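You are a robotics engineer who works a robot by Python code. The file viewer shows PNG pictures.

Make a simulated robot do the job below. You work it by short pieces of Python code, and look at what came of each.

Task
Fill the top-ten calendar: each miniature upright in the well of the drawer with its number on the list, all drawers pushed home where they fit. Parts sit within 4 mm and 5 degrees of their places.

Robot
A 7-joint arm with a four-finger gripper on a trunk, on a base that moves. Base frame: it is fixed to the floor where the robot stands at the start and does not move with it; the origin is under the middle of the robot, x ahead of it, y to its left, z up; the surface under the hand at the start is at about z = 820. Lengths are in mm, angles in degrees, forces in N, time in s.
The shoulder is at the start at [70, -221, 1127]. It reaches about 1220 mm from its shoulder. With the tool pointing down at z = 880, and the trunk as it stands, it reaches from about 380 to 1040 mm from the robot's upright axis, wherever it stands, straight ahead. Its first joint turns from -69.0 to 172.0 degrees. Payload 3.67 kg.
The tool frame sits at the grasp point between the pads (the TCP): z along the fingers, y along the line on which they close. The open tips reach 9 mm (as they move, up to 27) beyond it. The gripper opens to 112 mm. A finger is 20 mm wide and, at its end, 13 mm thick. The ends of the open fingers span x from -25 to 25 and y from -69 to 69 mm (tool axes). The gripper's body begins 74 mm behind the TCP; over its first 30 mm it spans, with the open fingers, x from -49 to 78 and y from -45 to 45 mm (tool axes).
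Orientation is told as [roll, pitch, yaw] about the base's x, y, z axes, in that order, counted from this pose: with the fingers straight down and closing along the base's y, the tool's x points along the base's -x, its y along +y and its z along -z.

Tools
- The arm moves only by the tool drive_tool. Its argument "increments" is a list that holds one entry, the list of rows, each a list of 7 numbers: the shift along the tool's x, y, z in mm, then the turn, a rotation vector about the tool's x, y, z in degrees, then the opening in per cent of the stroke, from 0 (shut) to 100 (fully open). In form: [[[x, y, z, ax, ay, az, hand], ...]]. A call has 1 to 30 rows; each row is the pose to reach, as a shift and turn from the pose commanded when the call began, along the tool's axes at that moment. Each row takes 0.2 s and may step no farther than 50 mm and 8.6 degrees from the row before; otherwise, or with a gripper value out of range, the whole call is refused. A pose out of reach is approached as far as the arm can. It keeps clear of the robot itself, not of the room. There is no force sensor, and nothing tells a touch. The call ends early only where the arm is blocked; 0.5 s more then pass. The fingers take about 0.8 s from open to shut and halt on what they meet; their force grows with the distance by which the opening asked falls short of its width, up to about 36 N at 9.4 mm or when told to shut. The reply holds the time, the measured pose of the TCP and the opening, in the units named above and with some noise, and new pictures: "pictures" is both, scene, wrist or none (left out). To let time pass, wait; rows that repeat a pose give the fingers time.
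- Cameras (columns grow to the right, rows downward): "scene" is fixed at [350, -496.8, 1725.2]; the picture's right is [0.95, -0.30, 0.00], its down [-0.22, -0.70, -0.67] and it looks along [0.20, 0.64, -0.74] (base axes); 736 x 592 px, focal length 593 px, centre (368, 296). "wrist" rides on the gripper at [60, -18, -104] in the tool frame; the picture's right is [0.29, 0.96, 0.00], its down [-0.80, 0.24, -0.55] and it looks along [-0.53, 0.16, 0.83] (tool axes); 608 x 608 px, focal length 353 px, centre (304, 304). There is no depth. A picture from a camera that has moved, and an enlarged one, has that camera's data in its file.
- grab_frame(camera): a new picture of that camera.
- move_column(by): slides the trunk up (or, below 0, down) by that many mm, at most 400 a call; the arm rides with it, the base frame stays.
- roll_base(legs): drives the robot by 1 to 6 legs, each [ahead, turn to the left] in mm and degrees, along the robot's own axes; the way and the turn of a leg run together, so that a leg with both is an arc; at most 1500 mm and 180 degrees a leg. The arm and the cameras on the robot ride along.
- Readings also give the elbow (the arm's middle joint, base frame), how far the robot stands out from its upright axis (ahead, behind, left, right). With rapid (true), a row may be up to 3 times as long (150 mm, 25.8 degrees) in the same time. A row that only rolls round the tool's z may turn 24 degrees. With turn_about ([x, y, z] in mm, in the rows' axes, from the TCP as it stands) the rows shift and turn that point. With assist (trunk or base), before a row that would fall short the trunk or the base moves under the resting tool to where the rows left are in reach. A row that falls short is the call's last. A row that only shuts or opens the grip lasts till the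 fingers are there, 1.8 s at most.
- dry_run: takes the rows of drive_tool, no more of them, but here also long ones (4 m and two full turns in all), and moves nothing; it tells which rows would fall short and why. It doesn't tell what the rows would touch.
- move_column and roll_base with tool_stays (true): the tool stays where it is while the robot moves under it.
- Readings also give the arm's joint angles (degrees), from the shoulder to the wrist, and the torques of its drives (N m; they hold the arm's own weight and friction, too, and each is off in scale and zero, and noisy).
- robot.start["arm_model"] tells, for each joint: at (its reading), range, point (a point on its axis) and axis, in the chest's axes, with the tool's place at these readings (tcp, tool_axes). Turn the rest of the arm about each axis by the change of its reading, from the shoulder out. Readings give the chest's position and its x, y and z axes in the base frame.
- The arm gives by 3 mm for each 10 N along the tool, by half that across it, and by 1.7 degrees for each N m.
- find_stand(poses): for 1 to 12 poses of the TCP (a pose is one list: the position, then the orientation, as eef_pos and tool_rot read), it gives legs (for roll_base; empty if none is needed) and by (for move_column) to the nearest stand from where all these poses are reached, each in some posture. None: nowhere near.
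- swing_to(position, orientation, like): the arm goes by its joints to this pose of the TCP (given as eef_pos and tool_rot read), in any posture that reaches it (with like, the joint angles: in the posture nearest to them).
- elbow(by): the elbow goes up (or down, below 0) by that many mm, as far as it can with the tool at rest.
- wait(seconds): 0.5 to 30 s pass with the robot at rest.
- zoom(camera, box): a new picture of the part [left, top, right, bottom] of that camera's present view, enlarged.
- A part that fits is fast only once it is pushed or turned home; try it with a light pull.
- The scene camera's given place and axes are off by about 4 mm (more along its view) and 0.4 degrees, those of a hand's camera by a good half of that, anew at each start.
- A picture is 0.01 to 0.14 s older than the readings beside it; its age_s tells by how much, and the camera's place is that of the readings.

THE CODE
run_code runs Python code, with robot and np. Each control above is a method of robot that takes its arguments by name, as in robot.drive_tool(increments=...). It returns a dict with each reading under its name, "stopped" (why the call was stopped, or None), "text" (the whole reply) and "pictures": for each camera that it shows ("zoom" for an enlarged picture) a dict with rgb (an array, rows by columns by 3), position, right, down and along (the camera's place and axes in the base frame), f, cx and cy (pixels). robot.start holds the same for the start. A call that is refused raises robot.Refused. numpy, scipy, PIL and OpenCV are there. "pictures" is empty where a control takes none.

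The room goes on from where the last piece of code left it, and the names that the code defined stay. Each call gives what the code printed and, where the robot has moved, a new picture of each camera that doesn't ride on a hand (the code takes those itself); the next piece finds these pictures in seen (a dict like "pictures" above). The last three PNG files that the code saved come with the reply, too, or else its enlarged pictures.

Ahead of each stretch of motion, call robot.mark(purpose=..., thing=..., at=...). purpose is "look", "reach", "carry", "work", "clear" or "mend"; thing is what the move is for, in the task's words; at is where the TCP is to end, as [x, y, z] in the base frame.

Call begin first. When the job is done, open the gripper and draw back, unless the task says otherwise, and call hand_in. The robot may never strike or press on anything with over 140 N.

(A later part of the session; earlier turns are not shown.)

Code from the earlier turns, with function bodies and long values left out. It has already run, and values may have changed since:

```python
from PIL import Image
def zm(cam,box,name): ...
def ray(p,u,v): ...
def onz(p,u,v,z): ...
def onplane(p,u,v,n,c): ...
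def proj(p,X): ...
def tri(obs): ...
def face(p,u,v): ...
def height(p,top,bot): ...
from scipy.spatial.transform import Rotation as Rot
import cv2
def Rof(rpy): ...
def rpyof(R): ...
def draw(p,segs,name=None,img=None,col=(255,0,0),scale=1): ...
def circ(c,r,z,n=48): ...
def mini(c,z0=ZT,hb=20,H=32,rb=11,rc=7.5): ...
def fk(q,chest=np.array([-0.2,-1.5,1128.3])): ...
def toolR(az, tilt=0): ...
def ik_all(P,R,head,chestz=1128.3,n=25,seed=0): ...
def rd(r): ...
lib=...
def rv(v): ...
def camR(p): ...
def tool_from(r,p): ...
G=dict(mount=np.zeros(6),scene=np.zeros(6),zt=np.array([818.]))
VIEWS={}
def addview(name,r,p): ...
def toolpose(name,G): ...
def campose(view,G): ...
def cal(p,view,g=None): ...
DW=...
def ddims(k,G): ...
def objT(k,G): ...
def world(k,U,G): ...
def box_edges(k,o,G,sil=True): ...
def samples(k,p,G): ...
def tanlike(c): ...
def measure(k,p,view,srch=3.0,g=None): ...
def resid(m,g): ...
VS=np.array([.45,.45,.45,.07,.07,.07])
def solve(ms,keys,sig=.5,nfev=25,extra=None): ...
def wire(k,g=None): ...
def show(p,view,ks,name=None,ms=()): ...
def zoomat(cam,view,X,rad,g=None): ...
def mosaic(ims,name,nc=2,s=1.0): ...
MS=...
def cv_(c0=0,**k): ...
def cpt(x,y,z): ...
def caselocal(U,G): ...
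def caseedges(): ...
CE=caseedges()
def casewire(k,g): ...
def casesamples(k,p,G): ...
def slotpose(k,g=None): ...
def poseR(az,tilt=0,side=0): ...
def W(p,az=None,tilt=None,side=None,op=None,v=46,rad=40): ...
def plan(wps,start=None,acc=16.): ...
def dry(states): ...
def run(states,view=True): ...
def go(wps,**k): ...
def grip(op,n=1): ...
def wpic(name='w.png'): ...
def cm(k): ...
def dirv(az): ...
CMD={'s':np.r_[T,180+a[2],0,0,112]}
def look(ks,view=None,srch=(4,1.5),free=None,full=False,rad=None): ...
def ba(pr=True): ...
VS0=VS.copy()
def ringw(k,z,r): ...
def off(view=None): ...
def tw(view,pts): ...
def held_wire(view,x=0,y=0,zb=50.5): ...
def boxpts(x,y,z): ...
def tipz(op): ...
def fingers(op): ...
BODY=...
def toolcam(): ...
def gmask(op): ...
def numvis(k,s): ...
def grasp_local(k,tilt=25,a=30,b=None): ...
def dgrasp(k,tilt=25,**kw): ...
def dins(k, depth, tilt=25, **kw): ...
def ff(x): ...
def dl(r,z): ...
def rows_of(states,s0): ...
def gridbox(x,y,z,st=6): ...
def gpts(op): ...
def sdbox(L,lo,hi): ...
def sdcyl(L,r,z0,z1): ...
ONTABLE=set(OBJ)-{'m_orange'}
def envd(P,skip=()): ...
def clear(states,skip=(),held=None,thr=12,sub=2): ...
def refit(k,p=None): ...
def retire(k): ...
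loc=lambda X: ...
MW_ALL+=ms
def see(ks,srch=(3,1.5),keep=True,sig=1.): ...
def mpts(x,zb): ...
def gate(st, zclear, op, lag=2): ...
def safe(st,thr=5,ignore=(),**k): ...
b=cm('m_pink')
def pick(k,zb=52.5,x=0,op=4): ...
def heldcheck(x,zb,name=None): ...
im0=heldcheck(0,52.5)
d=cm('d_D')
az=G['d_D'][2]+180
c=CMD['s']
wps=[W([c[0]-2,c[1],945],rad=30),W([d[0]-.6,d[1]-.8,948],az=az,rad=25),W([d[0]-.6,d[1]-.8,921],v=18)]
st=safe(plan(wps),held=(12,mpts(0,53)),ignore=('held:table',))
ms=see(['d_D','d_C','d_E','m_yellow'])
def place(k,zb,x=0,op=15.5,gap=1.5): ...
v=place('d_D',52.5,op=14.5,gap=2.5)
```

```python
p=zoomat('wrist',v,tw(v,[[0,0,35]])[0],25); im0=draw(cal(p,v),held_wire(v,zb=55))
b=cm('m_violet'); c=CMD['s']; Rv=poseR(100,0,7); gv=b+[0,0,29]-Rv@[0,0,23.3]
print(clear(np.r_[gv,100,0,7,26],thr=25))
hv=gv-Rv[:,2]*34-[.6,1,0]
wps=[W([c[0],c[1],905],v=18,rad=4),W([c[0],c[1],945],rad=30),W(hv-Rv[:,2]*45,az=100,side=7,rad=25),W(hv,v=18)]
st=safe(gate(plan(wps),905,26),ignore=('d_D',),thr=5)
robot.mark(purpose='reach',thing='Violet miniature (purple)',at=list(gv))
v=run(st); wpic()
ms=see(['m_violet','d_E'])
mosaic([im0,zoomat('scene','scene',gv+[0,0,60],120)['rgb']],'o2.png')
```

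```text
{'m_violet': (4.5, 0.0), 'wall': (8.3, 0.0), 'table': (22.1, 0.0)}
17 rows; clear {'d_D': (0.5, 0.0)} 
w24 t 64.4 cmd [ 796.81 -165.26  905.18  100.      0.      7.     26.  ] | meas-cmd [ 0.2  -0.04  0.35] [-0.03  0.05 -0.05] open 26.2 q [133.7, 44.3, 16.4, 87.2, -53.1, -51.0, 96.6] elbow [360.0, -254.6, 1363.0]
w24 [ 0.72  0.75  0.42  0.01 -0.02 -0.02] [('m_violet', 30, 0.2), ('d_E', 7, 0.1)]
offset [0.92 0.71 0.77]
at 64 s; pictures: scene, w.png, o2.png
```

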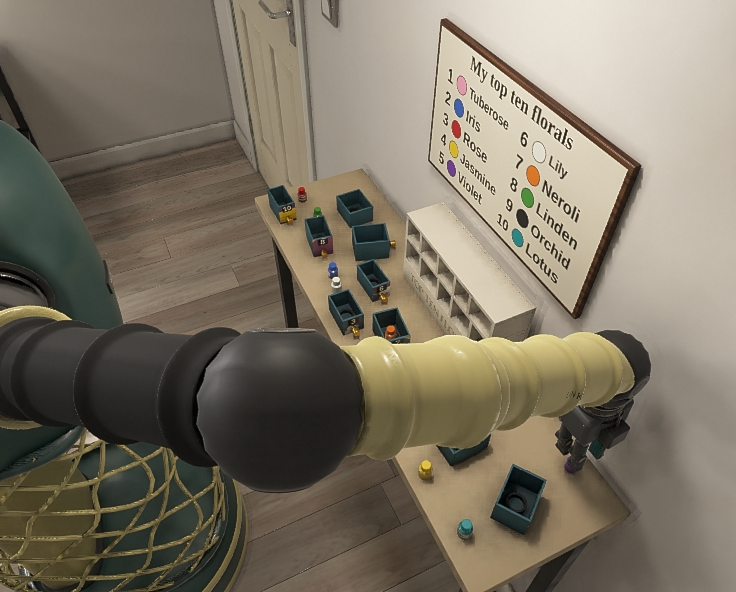

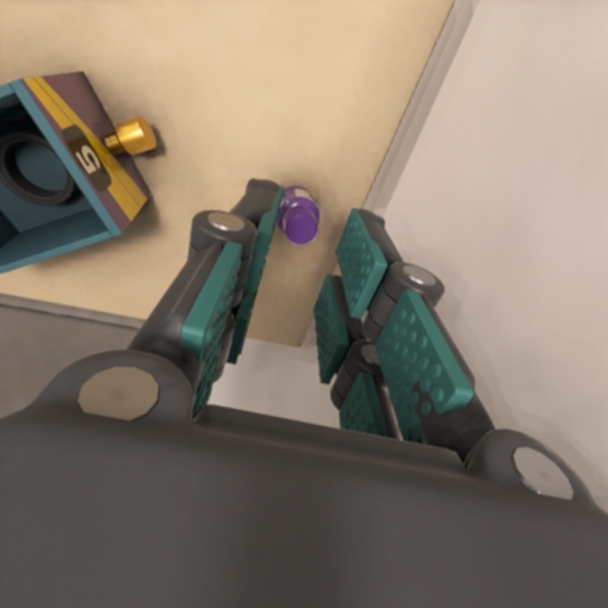

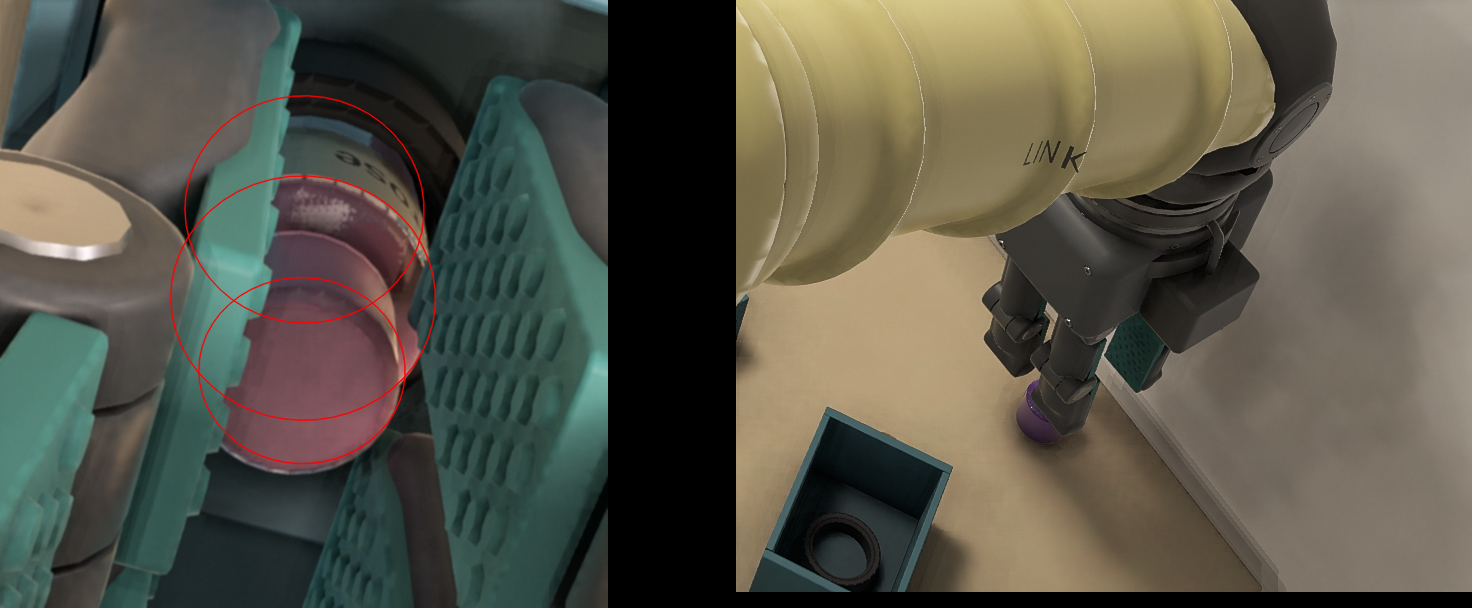

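```python
tgt=gv-off()
st=plan([W(tgt,v=13)]); s=st[-1].copy(); s[6]=4
v=run(list(st)+[s]); ONTABLE.discard('m_violet'); im0=heldcheck(0,52.3)
print(CMD['r']['gripper_width'])
assert 10.5<CMD['r']['gripper_width']<13.2
d=cm('d_E'); az=G['d_E'][2]; c=CMD['s']
wps=[W([c[0]-14,c[1]-2,950],rad=30),W([d[0]-.6,d[1]-.8,955],az=az,side=0,rad=25),W([d[0]-.6,d[1]-.8,928],v=18)]
st=safe(plan(wps),held=(12,mpts(0,53)),ignore=('held:table',))
robot.mark(purpose='carry',thing='Violet miniature to the well of drawer 5',at=[d[0],d[1],877])
v=run(st); wpic()
ms=see(['d_E','d_D','m_teal','m_yellow'])
mosaic([im0,heldcheck(0,52.3),show(VIEWS[v]['ps']['d_E'],v,['d_E'],ms=ms[:1])],'o2.png',nc=3,s=.8)
```

```text
w25 t 66.7 cmd [ 800.57 -164.24  870.66  100.      0.      7.      4.  ] | meas-cmd [ 1.17 -0.02  0.05] [-0.19  0.14 -0.04] open 12.0 q [130.1, 44.2, 17.1, 86.2, -53.8, -48.7, 96.8] elbow [375.4, -253.3, 1342.6]
12.0
12 rows; clear {'wall': (10.9, 0.0), 'held:table': (6.4, 0.0)} 
w26 t 69.6 cmd [ 687.46 -194.03  928.     42.84    0.      0.      4.  ] | meas-cmd [-1.36 -0.8   0.42] [ 0.03 -0.01  0.09] open 12.0 q [147.5, 40.1, -1.5, 99.1, -44.0, -49.6, 147.8] elbow [305.4, -243.6, 1444.7]
w26 [ 0.43  0.53 -0.1   0.09  0.01  0.  ] [('d_E', 10, 0.13), ('d_D', 13, 0.49), ('m_teal', 29, 0.17), ('m_yellow', 29, 0.65)]
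offset [-0.93 -0.27  0.32]
at 70 s; pictures: scene, w.png, o2.png
```

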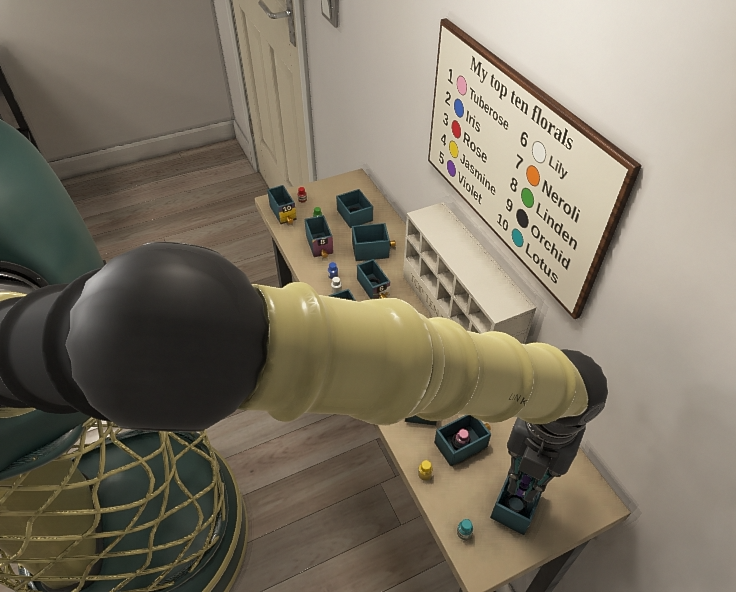

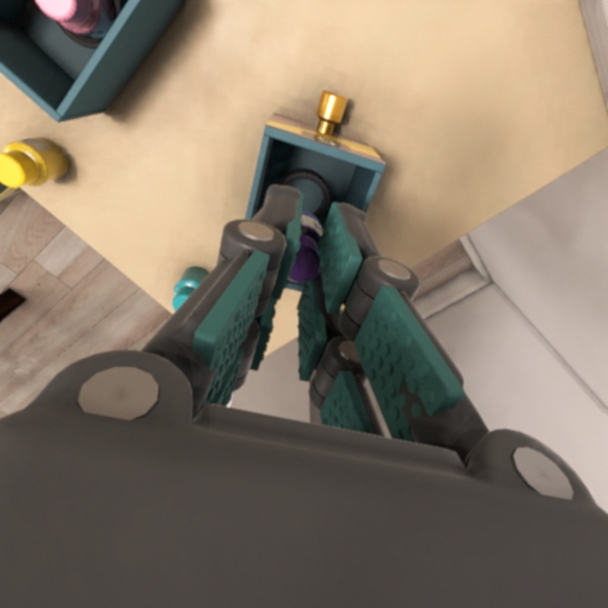

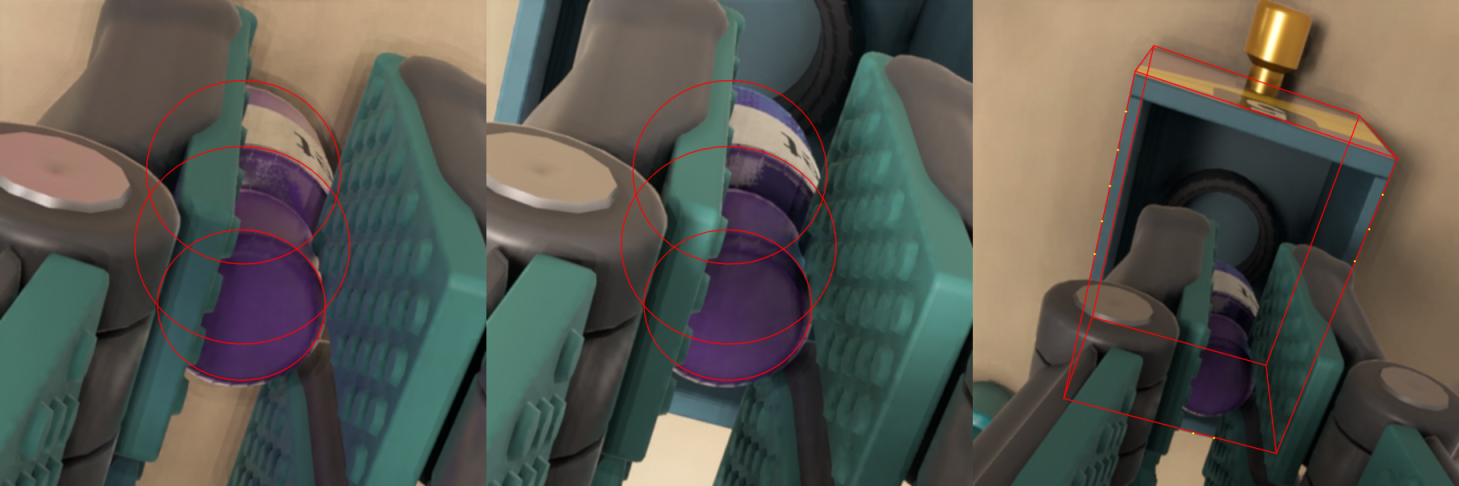

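```python
MW_ALL[:]=[m for m in MW_ALL if not(m['view']=='w26' and m['k']=='d_D')]
retire('d_D'); pD,m=refit('d_D'); MS['d_Db']=m
def seatcheck(k,p,view):
    t,R=objT(k,G); f=lambda r,z:circ([0,0],r,z)@R.T+t
    return draw(cal(p,view),[f(10.9,22.5),f(7.9,35.4)])
Image.fromarray(seatcheck('d_D',pD,'scene')).save('o2.png')
CMD['s0']=None
d=cm('d_E'); c=CMD['s']; R=poseR(*c[3:6]); tgt=d+[0,0,3+2.5]-R@[0,-.5,51.5]-off()
st=plan([W(tgt+[0,0,25],v=18,rad=8),W(tgt,v=10)]); s=st[-1].copy(); s[6]=15
v=run(list(st)+[s]); T,R=toolpose(v,G); print(R.T@(d-T))
Image.fromarray(zoomat('wrist',v,tw(v,[[0,0,34]])[0],42)['rgb']).save('o1.png')
```

```text
d_D [649.41 -70.85  11.34] 41 0.08
w27 t 71.3 cmd [ 689.33 -193.33  875.98   42.84    0.      0.     15.  ] | meas-cmd [-0.07  0.21  0.39] [0.   0.12 0.21] open 14.9 q [142.3, 40.0, -1.1, 98.6, -44.5, -45.3, 148.1] elbow [333.8, -235.8, 1420.6]
[-0.87 -0.66 57.07]
at 71 s; pictures: scene, o2.png, o1.png
```

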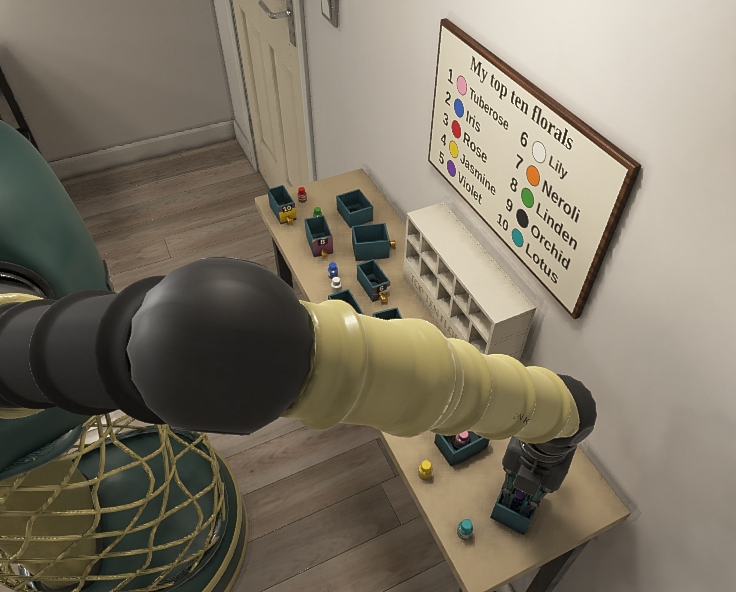

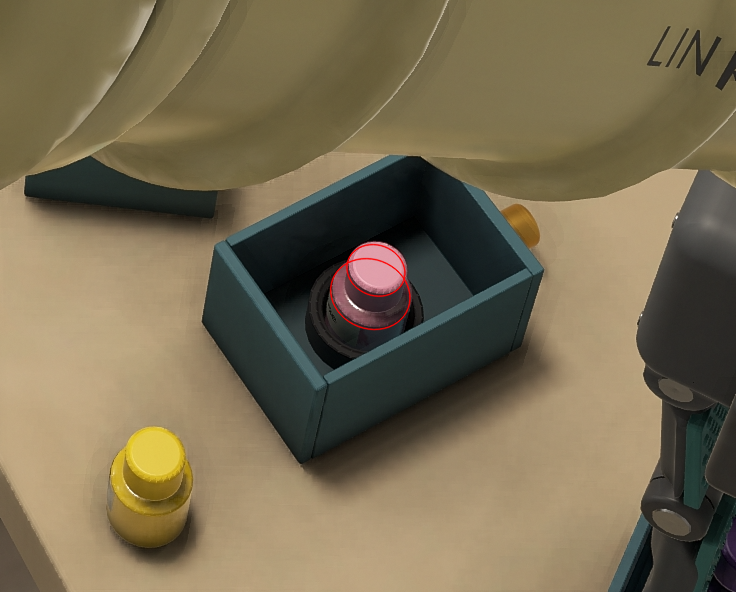

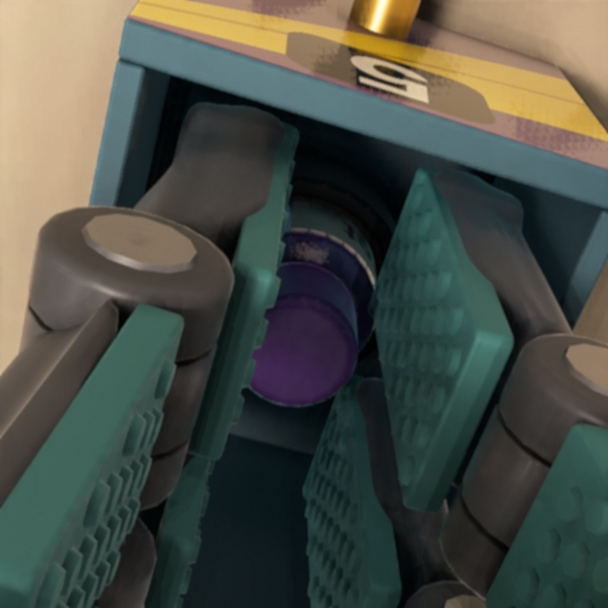

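```python
for k in ('E','D','C','7','10','8','3','6','A','B'):
    az=G['d_'+k][2]
    for tl in ((25,) if k not in 'EDB' else (25,20,15,10,0)):
        s=np.r_[dgrasp(k,tl),az,tl,0,DW[k][0]+14]; h=s.copy();h[2]+=40
        print(k,tl,clear([h,s],thr=15))
```

```text
E 25 {'d_E': (7.0, 1.0), 'wall': (1.6, 0.0)}
E 20 {'d_E': (7.0, 1.0)}
E 15 {'d_E': (7.0, 1.0)}
E 10 {'d_E': (7.0, 1.0)}
E 0 {'d_E': (7.0, 1.0)}
D 25 {'wall': (-0.8, 0.0), 'board': (-9.0, 0.0), 'd_D': (7.0, 1.0), 'table': (11.5, 1.0)}
D 20 {'board': (8.1, 0.0), 'd_D': (7.0, 1.0)}
D 15 {'d_D': (7.0, 1.0)}
D 10 {'d_D': (7.0, 1.0)}
D 0 {'d_D': (7.0, 1.0)}
C 25 {'d_C': (7.0, 1.0), 'case': (8.6, 1.0), 'table': (11.8, 1.0)}
7 25 {'d_7': (7.0, 1.0)}
10 25 {'d_10': (7.0, 1.0), 'm_green': (13.6, 1.0)}
8 25 {'d_8': (7.0, 1.0), 'd_B': (12.4, 1.0)}
3 25 {'d_7': (-1.9, 0.5), 'd_3': (7.0, 1.0), 'table': (11.2, 1.0)}
6 25 {'d_6': (7.0, 1.0), 'table': (10.9, 1.0)}
A 25 {'d_A': (7.0, 1.0), 'table': (12.1, 1.0)}
B 25 {'d_B': (7.0, 1.0), 'wall': (-57.6, 0.0), 'board': (-14.1, 1.0)}
B 20 {'wall': (-43.0, 0.0), 'board': (-14.2, 0.0), 'd_B': (7.0, 1.0)}
B 15 {'wall': (-34.1, 0.0), 'board': (-12.9, 1.0), 'd_B': (7.0, 1.0)}
B 10 {'wall': (-24.2, 1.0), 'board': (-9.0, 0.0), 'd_B': (7.0, 1.0)}
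B 0 {'wall': (-1.7, 0.0), 'board': (-7.2, 0.0), 'd_B': (7.0, 1.0)}
at 71 s; pictures: none, as the robot has not moved
```

```python
k='E'; tl=20; c=CMD['s']; az=G['d_E'][2]; g=dgrasp(k,tl)-[0,.2,.3]
wps=[W([c[0],c[1],910],v=18,rad=4),W([c[0],c[1],935],rad=20),W(g+[0,0,58],tilt=tl,v=30,rad=20),W(g,v=16)]
st=gate(plan(wps),905,69,lag=1); print(st[:,[2,4,6]].T)
# the fingers lag: check with the opening one to two rows early and late
for sh in (-1,0,2):
    s2=st.copy(); s2[:,6]=st[np.clip(np.arange(len(st))-sh,0,len(st)-1),6]; print(sh,clear(s2))
```

```text
[[884.71 901.32 921.55 933.71 932.05 930.4  926.18 908.66 893.84 879.02
  870.33]
 [  0.     0.     0.     3.88   8.83  13.78  18.55  20.    20.    20.
   20.  ]
 [ 15.    15.    15.    69.    69.    69.    69.    69.    69.    69.
   69.  ]]
-1 {'d_E': (2.1, 0.0)}
0 {'d_E': (2.1, 0.0)}
2 {'d_E': (2.1, 0.0)}
at 71 s; pictures: none, as the robot has not moved
```

```python
st=safe(gate(plan(wps),905,69,lag=2),ignore=('d_E',))
robot.mark(purpose='reach',thing='drawer 5',at=list(g))
s=st[-1].copy(); s[6]=48
v=run(list(st)+[s]); wpic()
Image.fromarray(zoomat('scene','scene',cm('d_E')+[0,0,40],70)['rgb']).save('o2.png')
```

```text
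11 rows; clear {'d_E': (2.1, 0.0)} 
w28 t 74.2 cmd [ 717.15 -166.45  870.33   42.84   20.      0.     48.  ] | meas-cmd [ 1.21  0.56 -2.12] [ 0.27  0.02 -0.15] open 55.4 q [131.6, 27.5, 1.6, 89.1, -42.0, -60.2, 151.8] elbow [420.3, -134.8, 1405.8]
at 74 s; pictures: scene, w.png, o2.png
```

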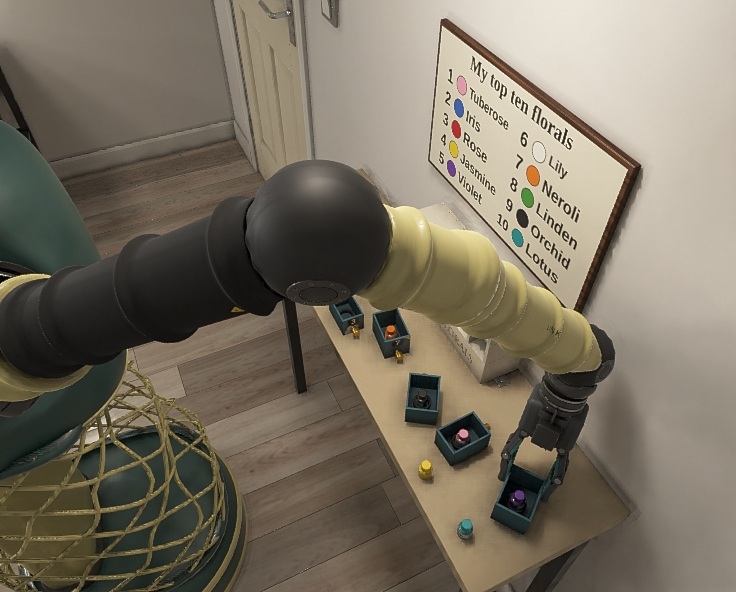

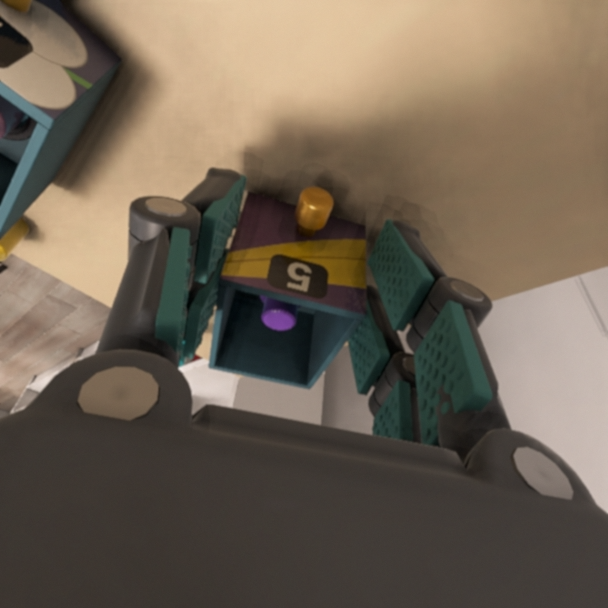

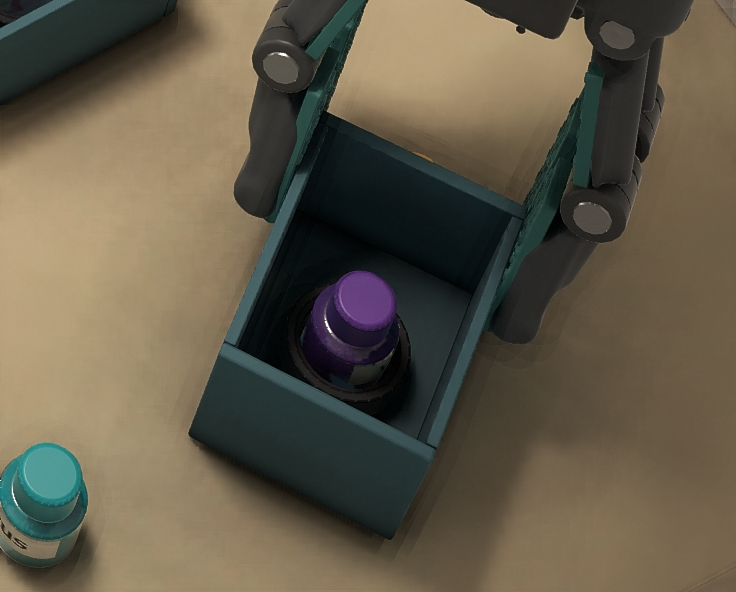

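```python
def heldpts(k,tl,dz=0,**kw):
    w,h=DW[k]; L=np.r_[gridbox((-37.5,37.5),(-w/2,w/2),(0,h+1),10),gridbox((38,56),(-6,6),(10,23),10)]
    return (L-grasp_local(k,tl,**kw)+[0,0,dz])@poseR(0,tl)
ONTABLE.discard('d_E'); retire('d_E')
azc=G['case'][2]+180; nn=dirv(G['case'][2]); c=CMD['s']
hv=dins('E',-12,20)-[0,0,2]
wps=[W([c[0]-8,c[1],950],rad=30),W([630,-110,955],az=115,rad=70),W(dins('E',-75,20)+[0,0,8],az=azc,rad=35),W(hv-nn*25,v=30,rad=15),W(hv,v=14)]
st=safe(plan(wps),held=(55,heldpts('E',20,2)),ignore=('held:table',))
robot.mark(purpose='carry',thing='drawer 5 to its slot',at=list(dins('E',42,20)))
v=run(st); wpic()
Hs_=zoomat('scene','scene',slotpose('E')-nn*30,70); Image.fromarray(Hs_['rgb']).save('o2.png')
Hw=zm('wrist',[170,170,420,420],'o1.png')
```

```text
24 rows; clear {'held:table': (11.2, 0.0), 'held:d_7': (8.9, 23.0)} 
w29 t 79.4 cmd [631.64 108.41 928.49 187.51  20.     0.    48.  ] | meas-cmd [ 0.36  0.08 -0.26] [ 0.23  0.17 -0.22] open 55.4 q [145.9, 29.8, 17.3, 125.6, -87.6, -30.2, 70.7] elbow [339.9, -148.5, 1487.4]
at 79 s; pictures: scene, w.png, o2.png, o1.png
```

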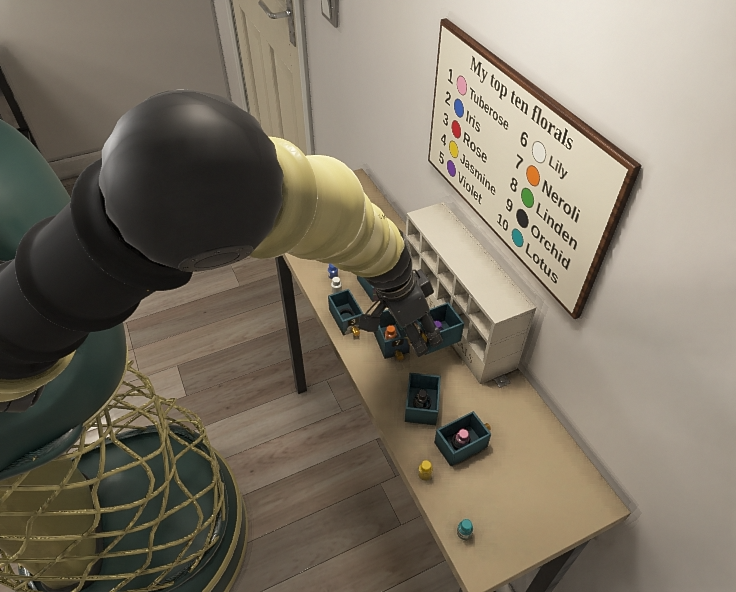

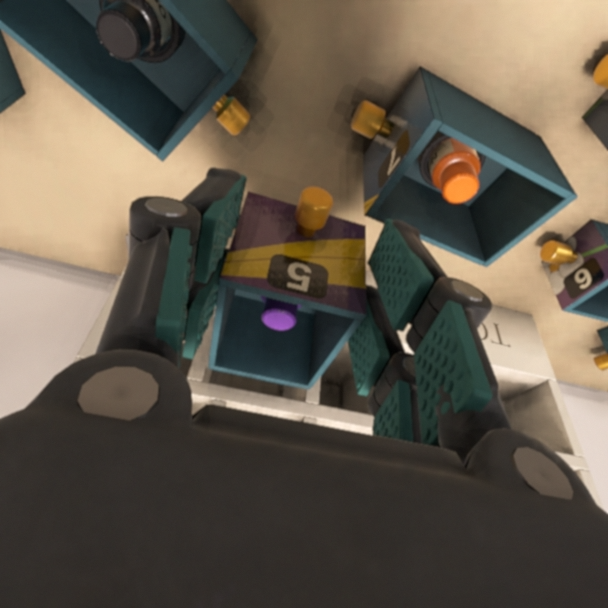

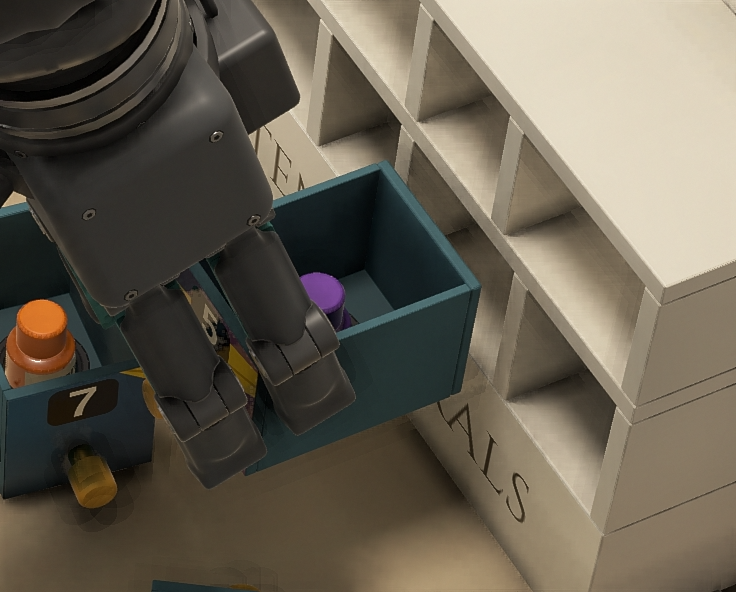

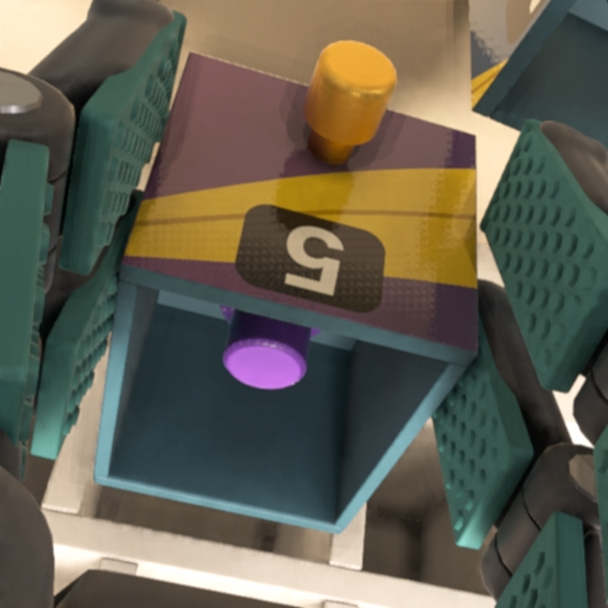

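```python
lib=lib.replace("def measure(k,p,view,srch=3.0,g=None):","def measure(k,p,view,srch=3.0,g=None,loose=False,occ=None):").replace("    dist=np.linalg.norm(objT(k,g)[0]-q['position'])","    if occ is not None:\n        ok=~occ(q,uv,world(k,U,g)); U,uv,nr=U[ok],uv[ok],nr[ok]\n    dist=np.linalg.norm(objT(k,g)[0]-q['position'])").replace("if kk=='d': sc=dc[:,0]-0.3*dc[:,2]","if kk=='d': sc=dc[:,0]-0.3*dc[:,2] if not loose else np.linalg.norm(dc,axis=1)").replace("if kk=='d' and not(ci[2]>ci[0] and co[0]>co[2]*1.08 and co.sum()>110): continue","if kk=='d' and not((loose or ci[2]>ci[0]) and co[0]>co[2]*1.03 and co.sum()>110): continue")
src=lib[lib.index('def measure('):lib.index('def resid(')]; exec(src)
lib5=r'''
def hullocc(parts,grow=4):
    def occ(q,uv,X):
        o=np.zeros(len(uv),bool)
        for P in parts:
            P=P[(P-q['position'])@q['along']>3]
            if len(P)<3: continue
            h=cv2.convexHull(proj(q,P).astype(np.float32))
            o|=np.array([cv2.pointPolygonTest(h,(float(u),float(w)),True)>-grow for u,w in uv])
        return o
    return occ
def wocc(view,op,extra=(),fing=True):
    def occ(q,uv,X):
        full=proj(cal(VIEWS[view]['p'],view),X)
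        o=np.array([cv2.pointPolygonTest(BODY.astype(np.float32),(float(u),float(w)),True)>-2 for u,w in full])
        return o|hullocc(([tw(view,f*[1,1,1]) for f in fingers(op)] if fing else [])+list(extra),2)(q,uv,X)
    return occ
def socc(view,op,extra=(),fing=True):
    parts=([tw(view,f) for f in fingers(op)] if fing else [])+[tw(view,boxpts([-31,31],[-45,45],[-145,-74])),tw(view,boxpts([-49,-31],[-22,22],[-122,-80])),tw(view,boxpts([-48,48],[-48,48],[-260,-145]))]+list(extra)
    return hullocc(parts,2)
CORN=boxpts([-.5,.5],[-.5,.5],[0,1])
HAND={}
def slotrel(k,key):
    t,R=objT(key,G); tc,Rc=objT('case',G); h=ddims(k,G)[2]; c=slotpose(k)
    rear=Rc.T@(t+R@[-37.4,0,h/2]-c); front=Rc.T@(t+R@[37.4,0,h/2]-c)
    e=np.degrees(Rot.from_matrix(Rc.T@R@np.diag([-1,-1,1])).as_rotvec())
    return rear,front,e
def fitheld(k,tl,scene=True,srch=(3,1.5,1),others=(),name='o1.png',init=None):
    v=CMD['view'];T,R=toolpose(v,G);key='d_%s@%s'%(k,v);op=DW[k][0]
    if init is not None: tl_,Rl=init
    elif k in HAND: tl_,Rl=HAND[k]
    else: Rl=poseR(0,tl).T; tl_=-Rl@grasp_local(k,tl)
    t0=T+R@tl_; R0_=R@Rl; a=Rot.from_matrix(R0_).as_euler('ZYX',degrees=True); G[key]=np.r_[t0,a[0],a[2],a[1]]
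    z=lambda b:robot.zoom(camera='wrist',box=b)['pictures']['zoom']
    pw=z([170,170,420,420]); pw2=z([180,300,380,450]); pf=VIEWS[v]['p']
    ps=zoomat('scene','scene',slotpose(k)-dirv(G['case'][2])*30,70) if scene else None
    for s in srch:
        dp=[world(key,CORN,G)]
        md=[measure(key,pw,v,s,loose=True),measure(key,pw2,v,s,loose=True,occ=wocc(v,op,fing=False))]
        mc=[measure('case',pw2,v,s,occ=wocc(v,op,dp)),measure('case',pf,v,s,occ=wocc(v,op,dp))]
        mo=[measure(o,pf,v,s) for o in others]
        msn=[measure(key,ps,'scene',s,occ=socc(v,op))] if scene else []
        VS[:]=[1,1,1,.1,.1,.1]
        try: sd=solve(md+mc+mo+msn,[key,'v_'+v])
        finally: VS[:]=VS0
    T,R=toolpose(v,G);t,Rd=objT(key,G);HAND[k]=(R.T@(t-T),R.T@Rd)
    rear,front,e=slotrel(k,key)
    print('rear',rear,'front',front,'roll,pitch,yaw',e,'sd',sd[key],'\nn',[(len(m['x']),float(np.median(np.abs(resid(m,G))).round(2))) if m else None for m in md+mc+mo+msn],'view',G['v_'+v],'hand',HAND[k][0])
    ims=[show(pw,v,[key],ms=md[:1]),show(pw2,v,[key,'case'],ms=[md[1],mc[0]])]+([show(ps,'scene',[key,'case'],ms=msn)] if scene else [])
    mosaic(ims,name,nc=3,s=.8)
    VIEWS[v]['hm']=md+mc+mo+msn
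    return rear,front,e
'''
exec(lib5)
rear,front,e=fitheld('E',20,others=['d_7','d_C'])
```

```text
rear [-9.33  0.72 -1.68] front [-84.13   0.55  -1.34] roll,pitch,yaw [0.29 0.26 0.13] sd [0.26 0.25 0.22 0.21 0.32 0.36] 
n [(45, 0.04), (24, 0.04), (7, 0.08), (28, 0.11), (33, 0.08), (24, 0.13), (31, 0.11)] view [ 0.05  0.78 -0.02  0.01  0.1   0.11] hand [-22.37  -0.21  61.4 ]
at 79 s; pictures: o1.png
```

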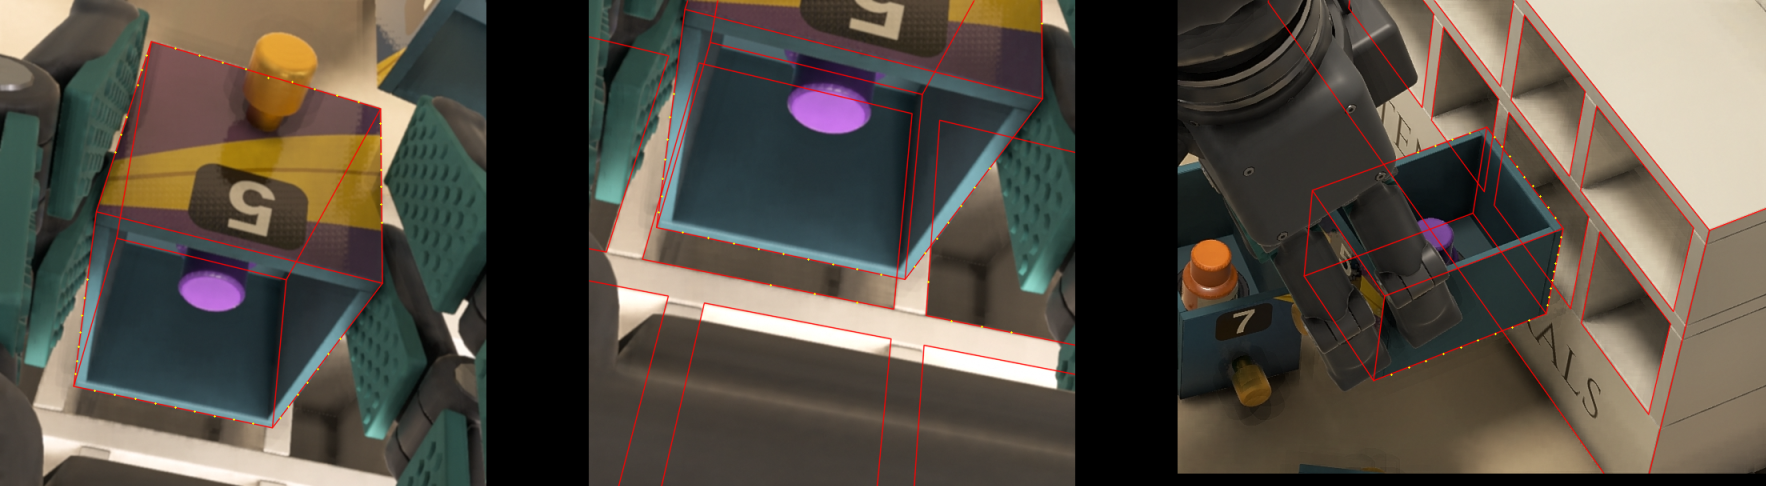

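```python
def casesamples(k,p,G):
    dense=np.linalg.norm(p['position']-objT(k,G)[0])<450
    S=[(A,B,s) for A,B,m in CE for s in (np.linspace(.03,.97,m*4) if dense else np.linspace(.15,.85,m))]
    U=np.array([A+(B-A)*s for A,B,s in S]);U2=np.array([A+(B-A)*(s+.01) for A,B,s in S])
    X=world(k,U,G); ok=(X-p['position'])@p['along']>20; U=U[ok];U2=U2[ok]
    uv=proj(p,world(k,U,G));t=proj(p,world(k,U2,G))-uv;t/=np.linalg.norm(t,axis=1)[:,None]
    return U,uv,np.c_[t[:,1],-t[:,0]]
rear,front,e=fitheld('E',20,others=['d_7','d_C'],name='o2.png')
ims=[]
for b in ([175,340,245,410],[280,360,350,430]):
    p=robot.zoom(camera='wrist',box=b)['pictures']['zoom']; ims.append(show(p,v,['case']))
mosaic(ims,'o1.png'); print(G['cdim'],G['ddim'])
```

```text
rear [-9.31  0.73 -1.77] front [-84.11   0.52  -1.39] roll,pitch,yaw [0.37 0.3  0.16] sd [0.26 0.24 0.2  0.21 0.31 0.36] 
n [(45, 0.03), (24, 0.03), (39, 0.04), (119, 0.19), (31, 0.11), (24, 0.19), (31, 0.13)] view [ 0.06  0.74 -0.12  0.05  0.09  0.11] hand [-22.37  -0.17  61.37]
[ 7.7   1.67 58.42 53.89  6.87 45.73  7.04 80.69] [-0.34  0.43  0.53  0.32]
at 79 s; pictures: o2.png, o1.png
```

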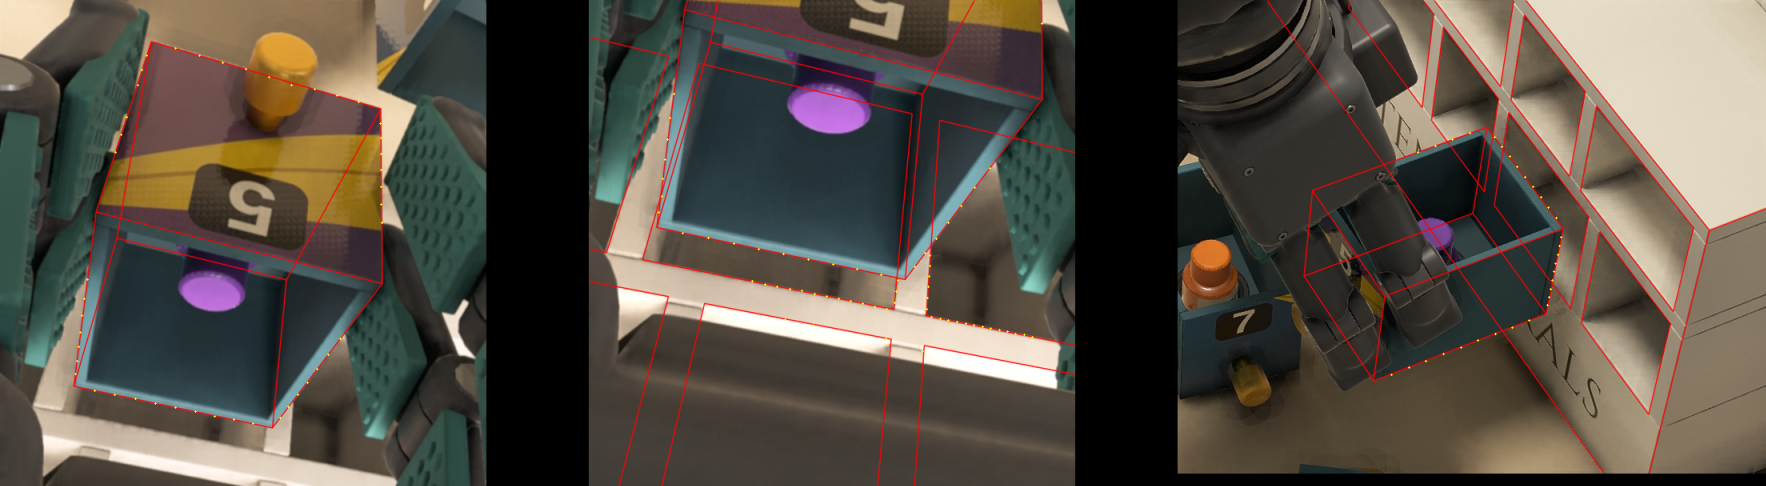

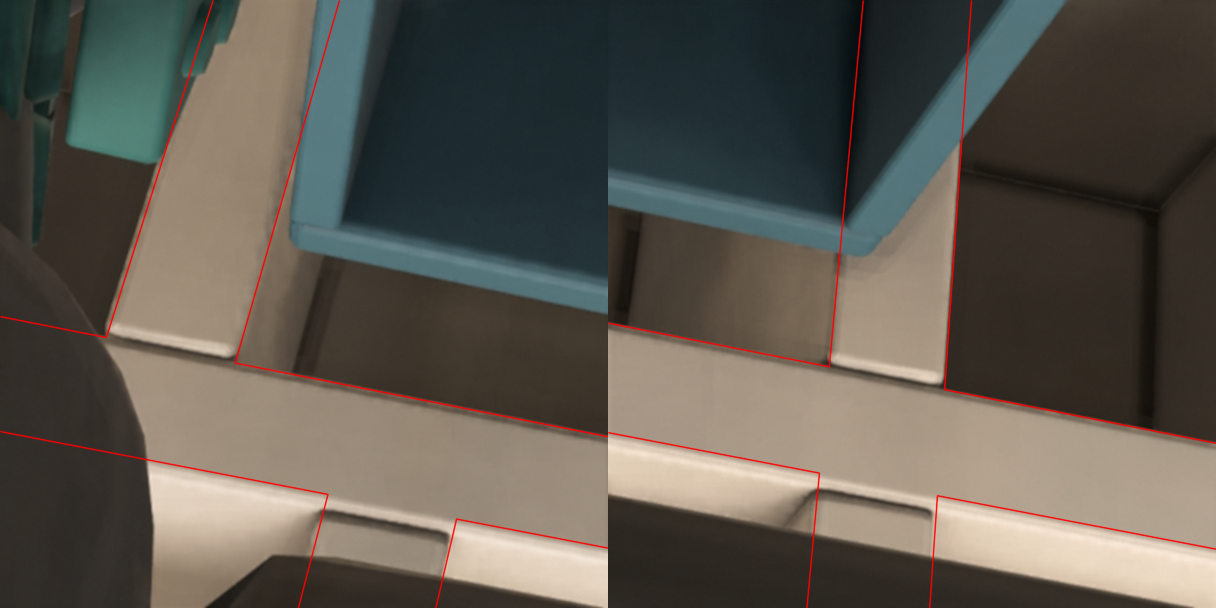

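```python
DZ=0.3
def corr(k,depth,gain=.7,dy=0,dz=0):
    # commanded state that brings the held drawer's back face to `depth`, centred in its slot
    v=CMD['view'];key='d_%s@%s'%(k,v);T,R=toolpose(v,G);t,Rd=objT(key,G);tc,Rc=objT('case',G)
    rear,front,e=slotrel(k,key);dR=rv(-Rc@e*gain)
    pr=t+Rd@[-37.4,0,ddims(k,G)[2]/2]; want=slotpose(k)+Rc@[depth,dy,DZ+dz]
    Tn=want+dR@(T-pr); c=CMD['s'].copy(); a=rpyof(dR@poseR(*c[3:6]))
    az=a[2]+180; az+=360*round((c[3]-az)/360)
    return np.r_[c[:3]+Tn-T,az,-a[1],a[0],c[6]]
def Ws(s,**k): return W(s[:3],az=s[3],tilt=s[4],side=s[5],op=s[6],**k)
s=corr('E',-2.2); print(s-CMD['s'])
v=run(plan([Ws(s,v=4)]))
rear,front,e=fitheld('E',20,others=['d_7','d_C'])
```

```text
[ 7.02  0.46  1.78 -0.01  0.21 -0.28  0.  ]
w30 t 80.3 cmd [638.66 108.87 930.27 187.5   20.21  -0.28  48.  ] | meas-cmd [ 0.47  1.1  -0.26] [-0.15  0.15 -0.13] open 55.4 q [145.7, 29.2, 17.6, 124.7, -87.0, -30.6, 70.2] elbow [342.7, -143.3, 1487.2]
rear [-2.28  0.96  0.59] front [-77.08   0.65   0.57] roll,pitch,yaw [-0.21 -0.02  0.24] sd [0.28 0.25 0.21 0.22 0.32 0.37] 
n [(45, 0.04), (24, 0.03), (49, 0.1), (140, 0.17), (33, 0.1), (19, 0.48), (30, 0.13)] view [-0.24  0.59  0.06  0.1  -0.03  0.08] hand [-22.32  -0.08  61.38]
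at 80 s; pictures: scene, o1.png
```

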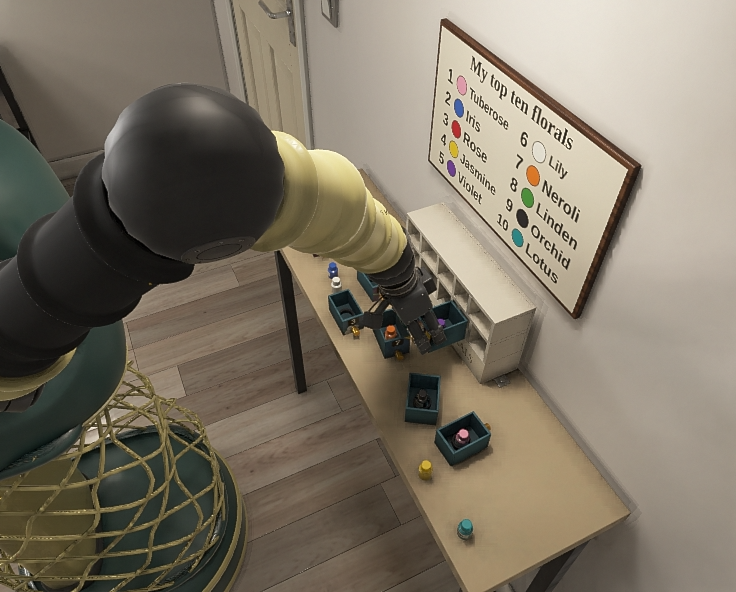

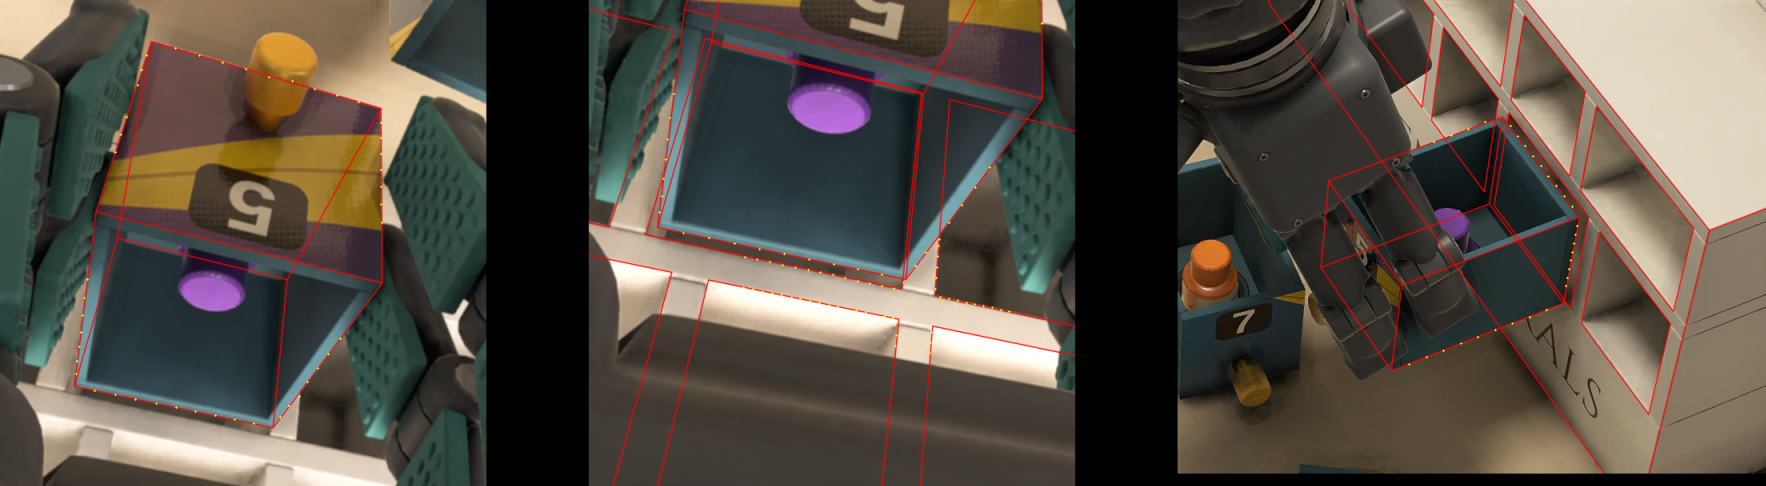

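```python
s1=corr('E',-1.5,gain=.5); s2=corr('E',1,gain=.5); s3=corr('E',4,gain=.5); print(s1-CMD['s'])
v=run([s1,s2,s3])
rear,front,e=fitheld('E',20,others=['d_7','d_C'])
print(CMD['r']['joint torques'])
```

```text
[ 0.89 -0.73 -0.28 -0.16 -0.01  0.11  0.  ]
w31 t 81.5 cmd [645.01 108.86 930.   187.34  20.2   -0.17  48.  ] | meas-cmd [ 0.37  0.08 -1.11] [-0.24  0.09  0.08] open 55.4 q [145.2, 29.1, 17.7, 123.9, -86.4, -30.6, 69.4] elbow [344.6, -146.2, 1483.1]
rear [ 4.23  0.15 -0.14] front [-70.57  -0.51   0.43] roll,pitch,yaw [0.16 0.44 0.5 ] sd [0.32 0.25 0.22 0.22 0.32 0.38] 
n [(44, 0.05), (24, 0.04), (48, 0.13), (146, 0.15), (30, 0.08), (16, 0.52), (13, 0.04)] view [ 0.03  1.32  0.89  0.13 -0.01  0.04] hand [-22.13   0.17  61.49]
[31.95, -15.58, 9.11, -6.79, -0.43, 0.25, 0.0]
at 82 s; pictures: scene, o1.png
```

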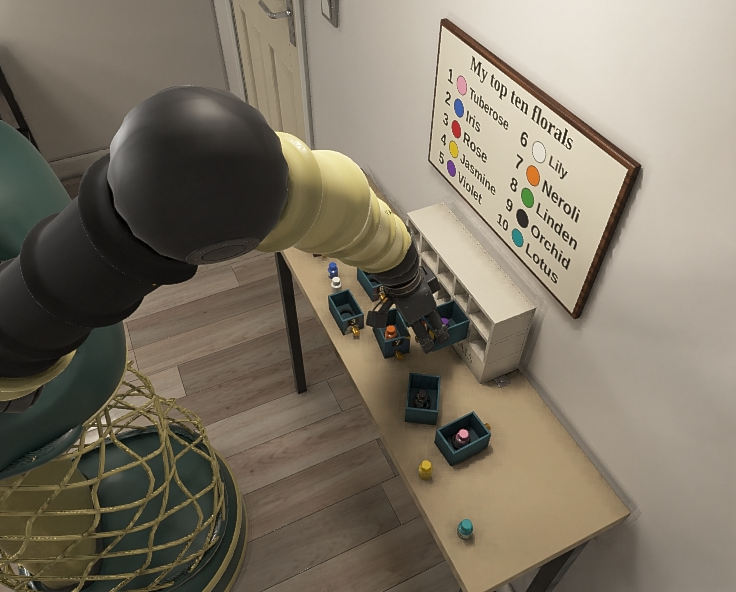

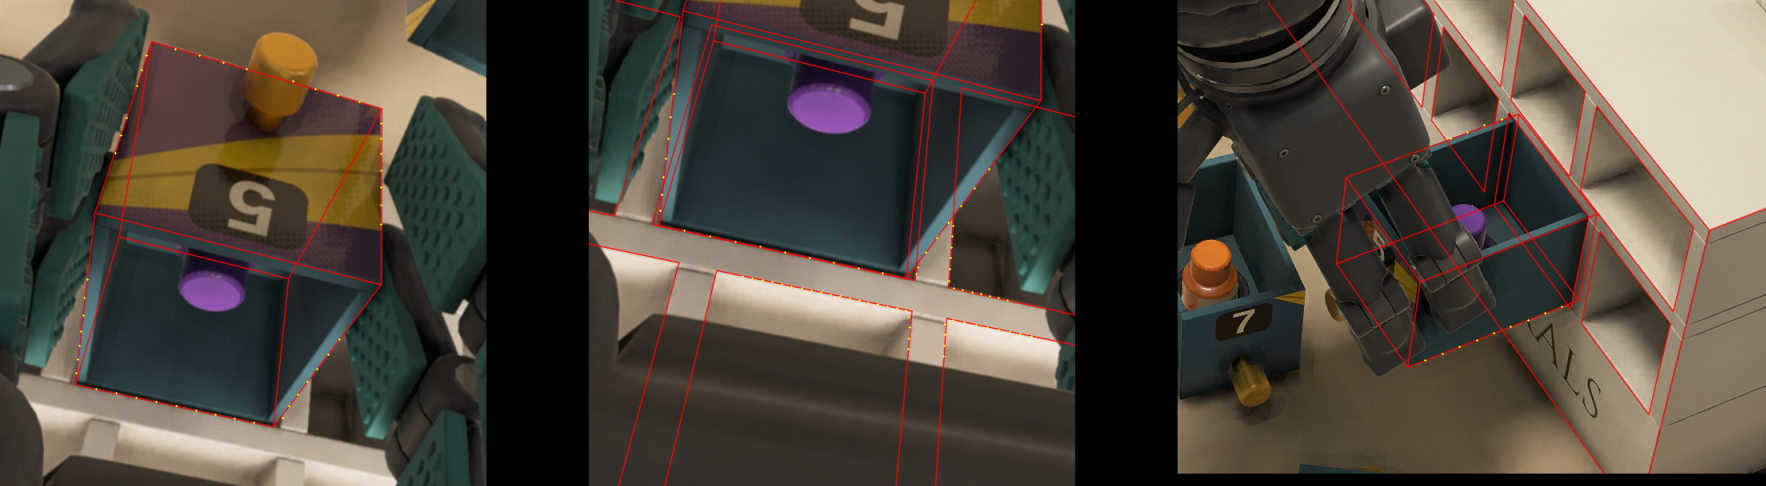

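```python
def lead(op,s):
    return s[:3]+poseR(*s[3:6])@[-25,0,tipz(op)]
def slide_release(k,depth=42):
    w,h=DW[k]; s=corr(k,depth,gain=.3); c=CMD['s']
    st=list(plan([Ws(s,v=14)])); so=s.copy(); so[6]=w+9
    return run(st+[so])
tc,Rc=objT('case',G)
s=corr('E',42,gain=.3); print('finger corner in case frame',Rc.T@(lead(55,s)+off()-tc))
v=slide_release('E')
Image.fromarray(zoomat('scene','scene',slotpose('E')-nn*30,70)['rgb']).save('o2.png'); wpic()
print(CMD['r']['joint torques'])
```

```text
finger corner in case frame [ -5.31 -62.02  95.6 ]
w32 t 82.8 cmd [682.38 113.87 930.26 187.2   20.33  -0.22  64.  ] | meas-cmd [-0.71 -0.36  0.99] [ 0.15 -0.09  0.14] open 64.2 q [142.7, 29.3, 19.8, 119.0, -82.4, -31.6, 64.5] elbow [362.1, -145.1, 1472.0]
[33.62, -15.1, 9.25, -6.6, -0.37, 0.32, -0.02]
at 83 s; pictures: scene, o2.png, w.png
```

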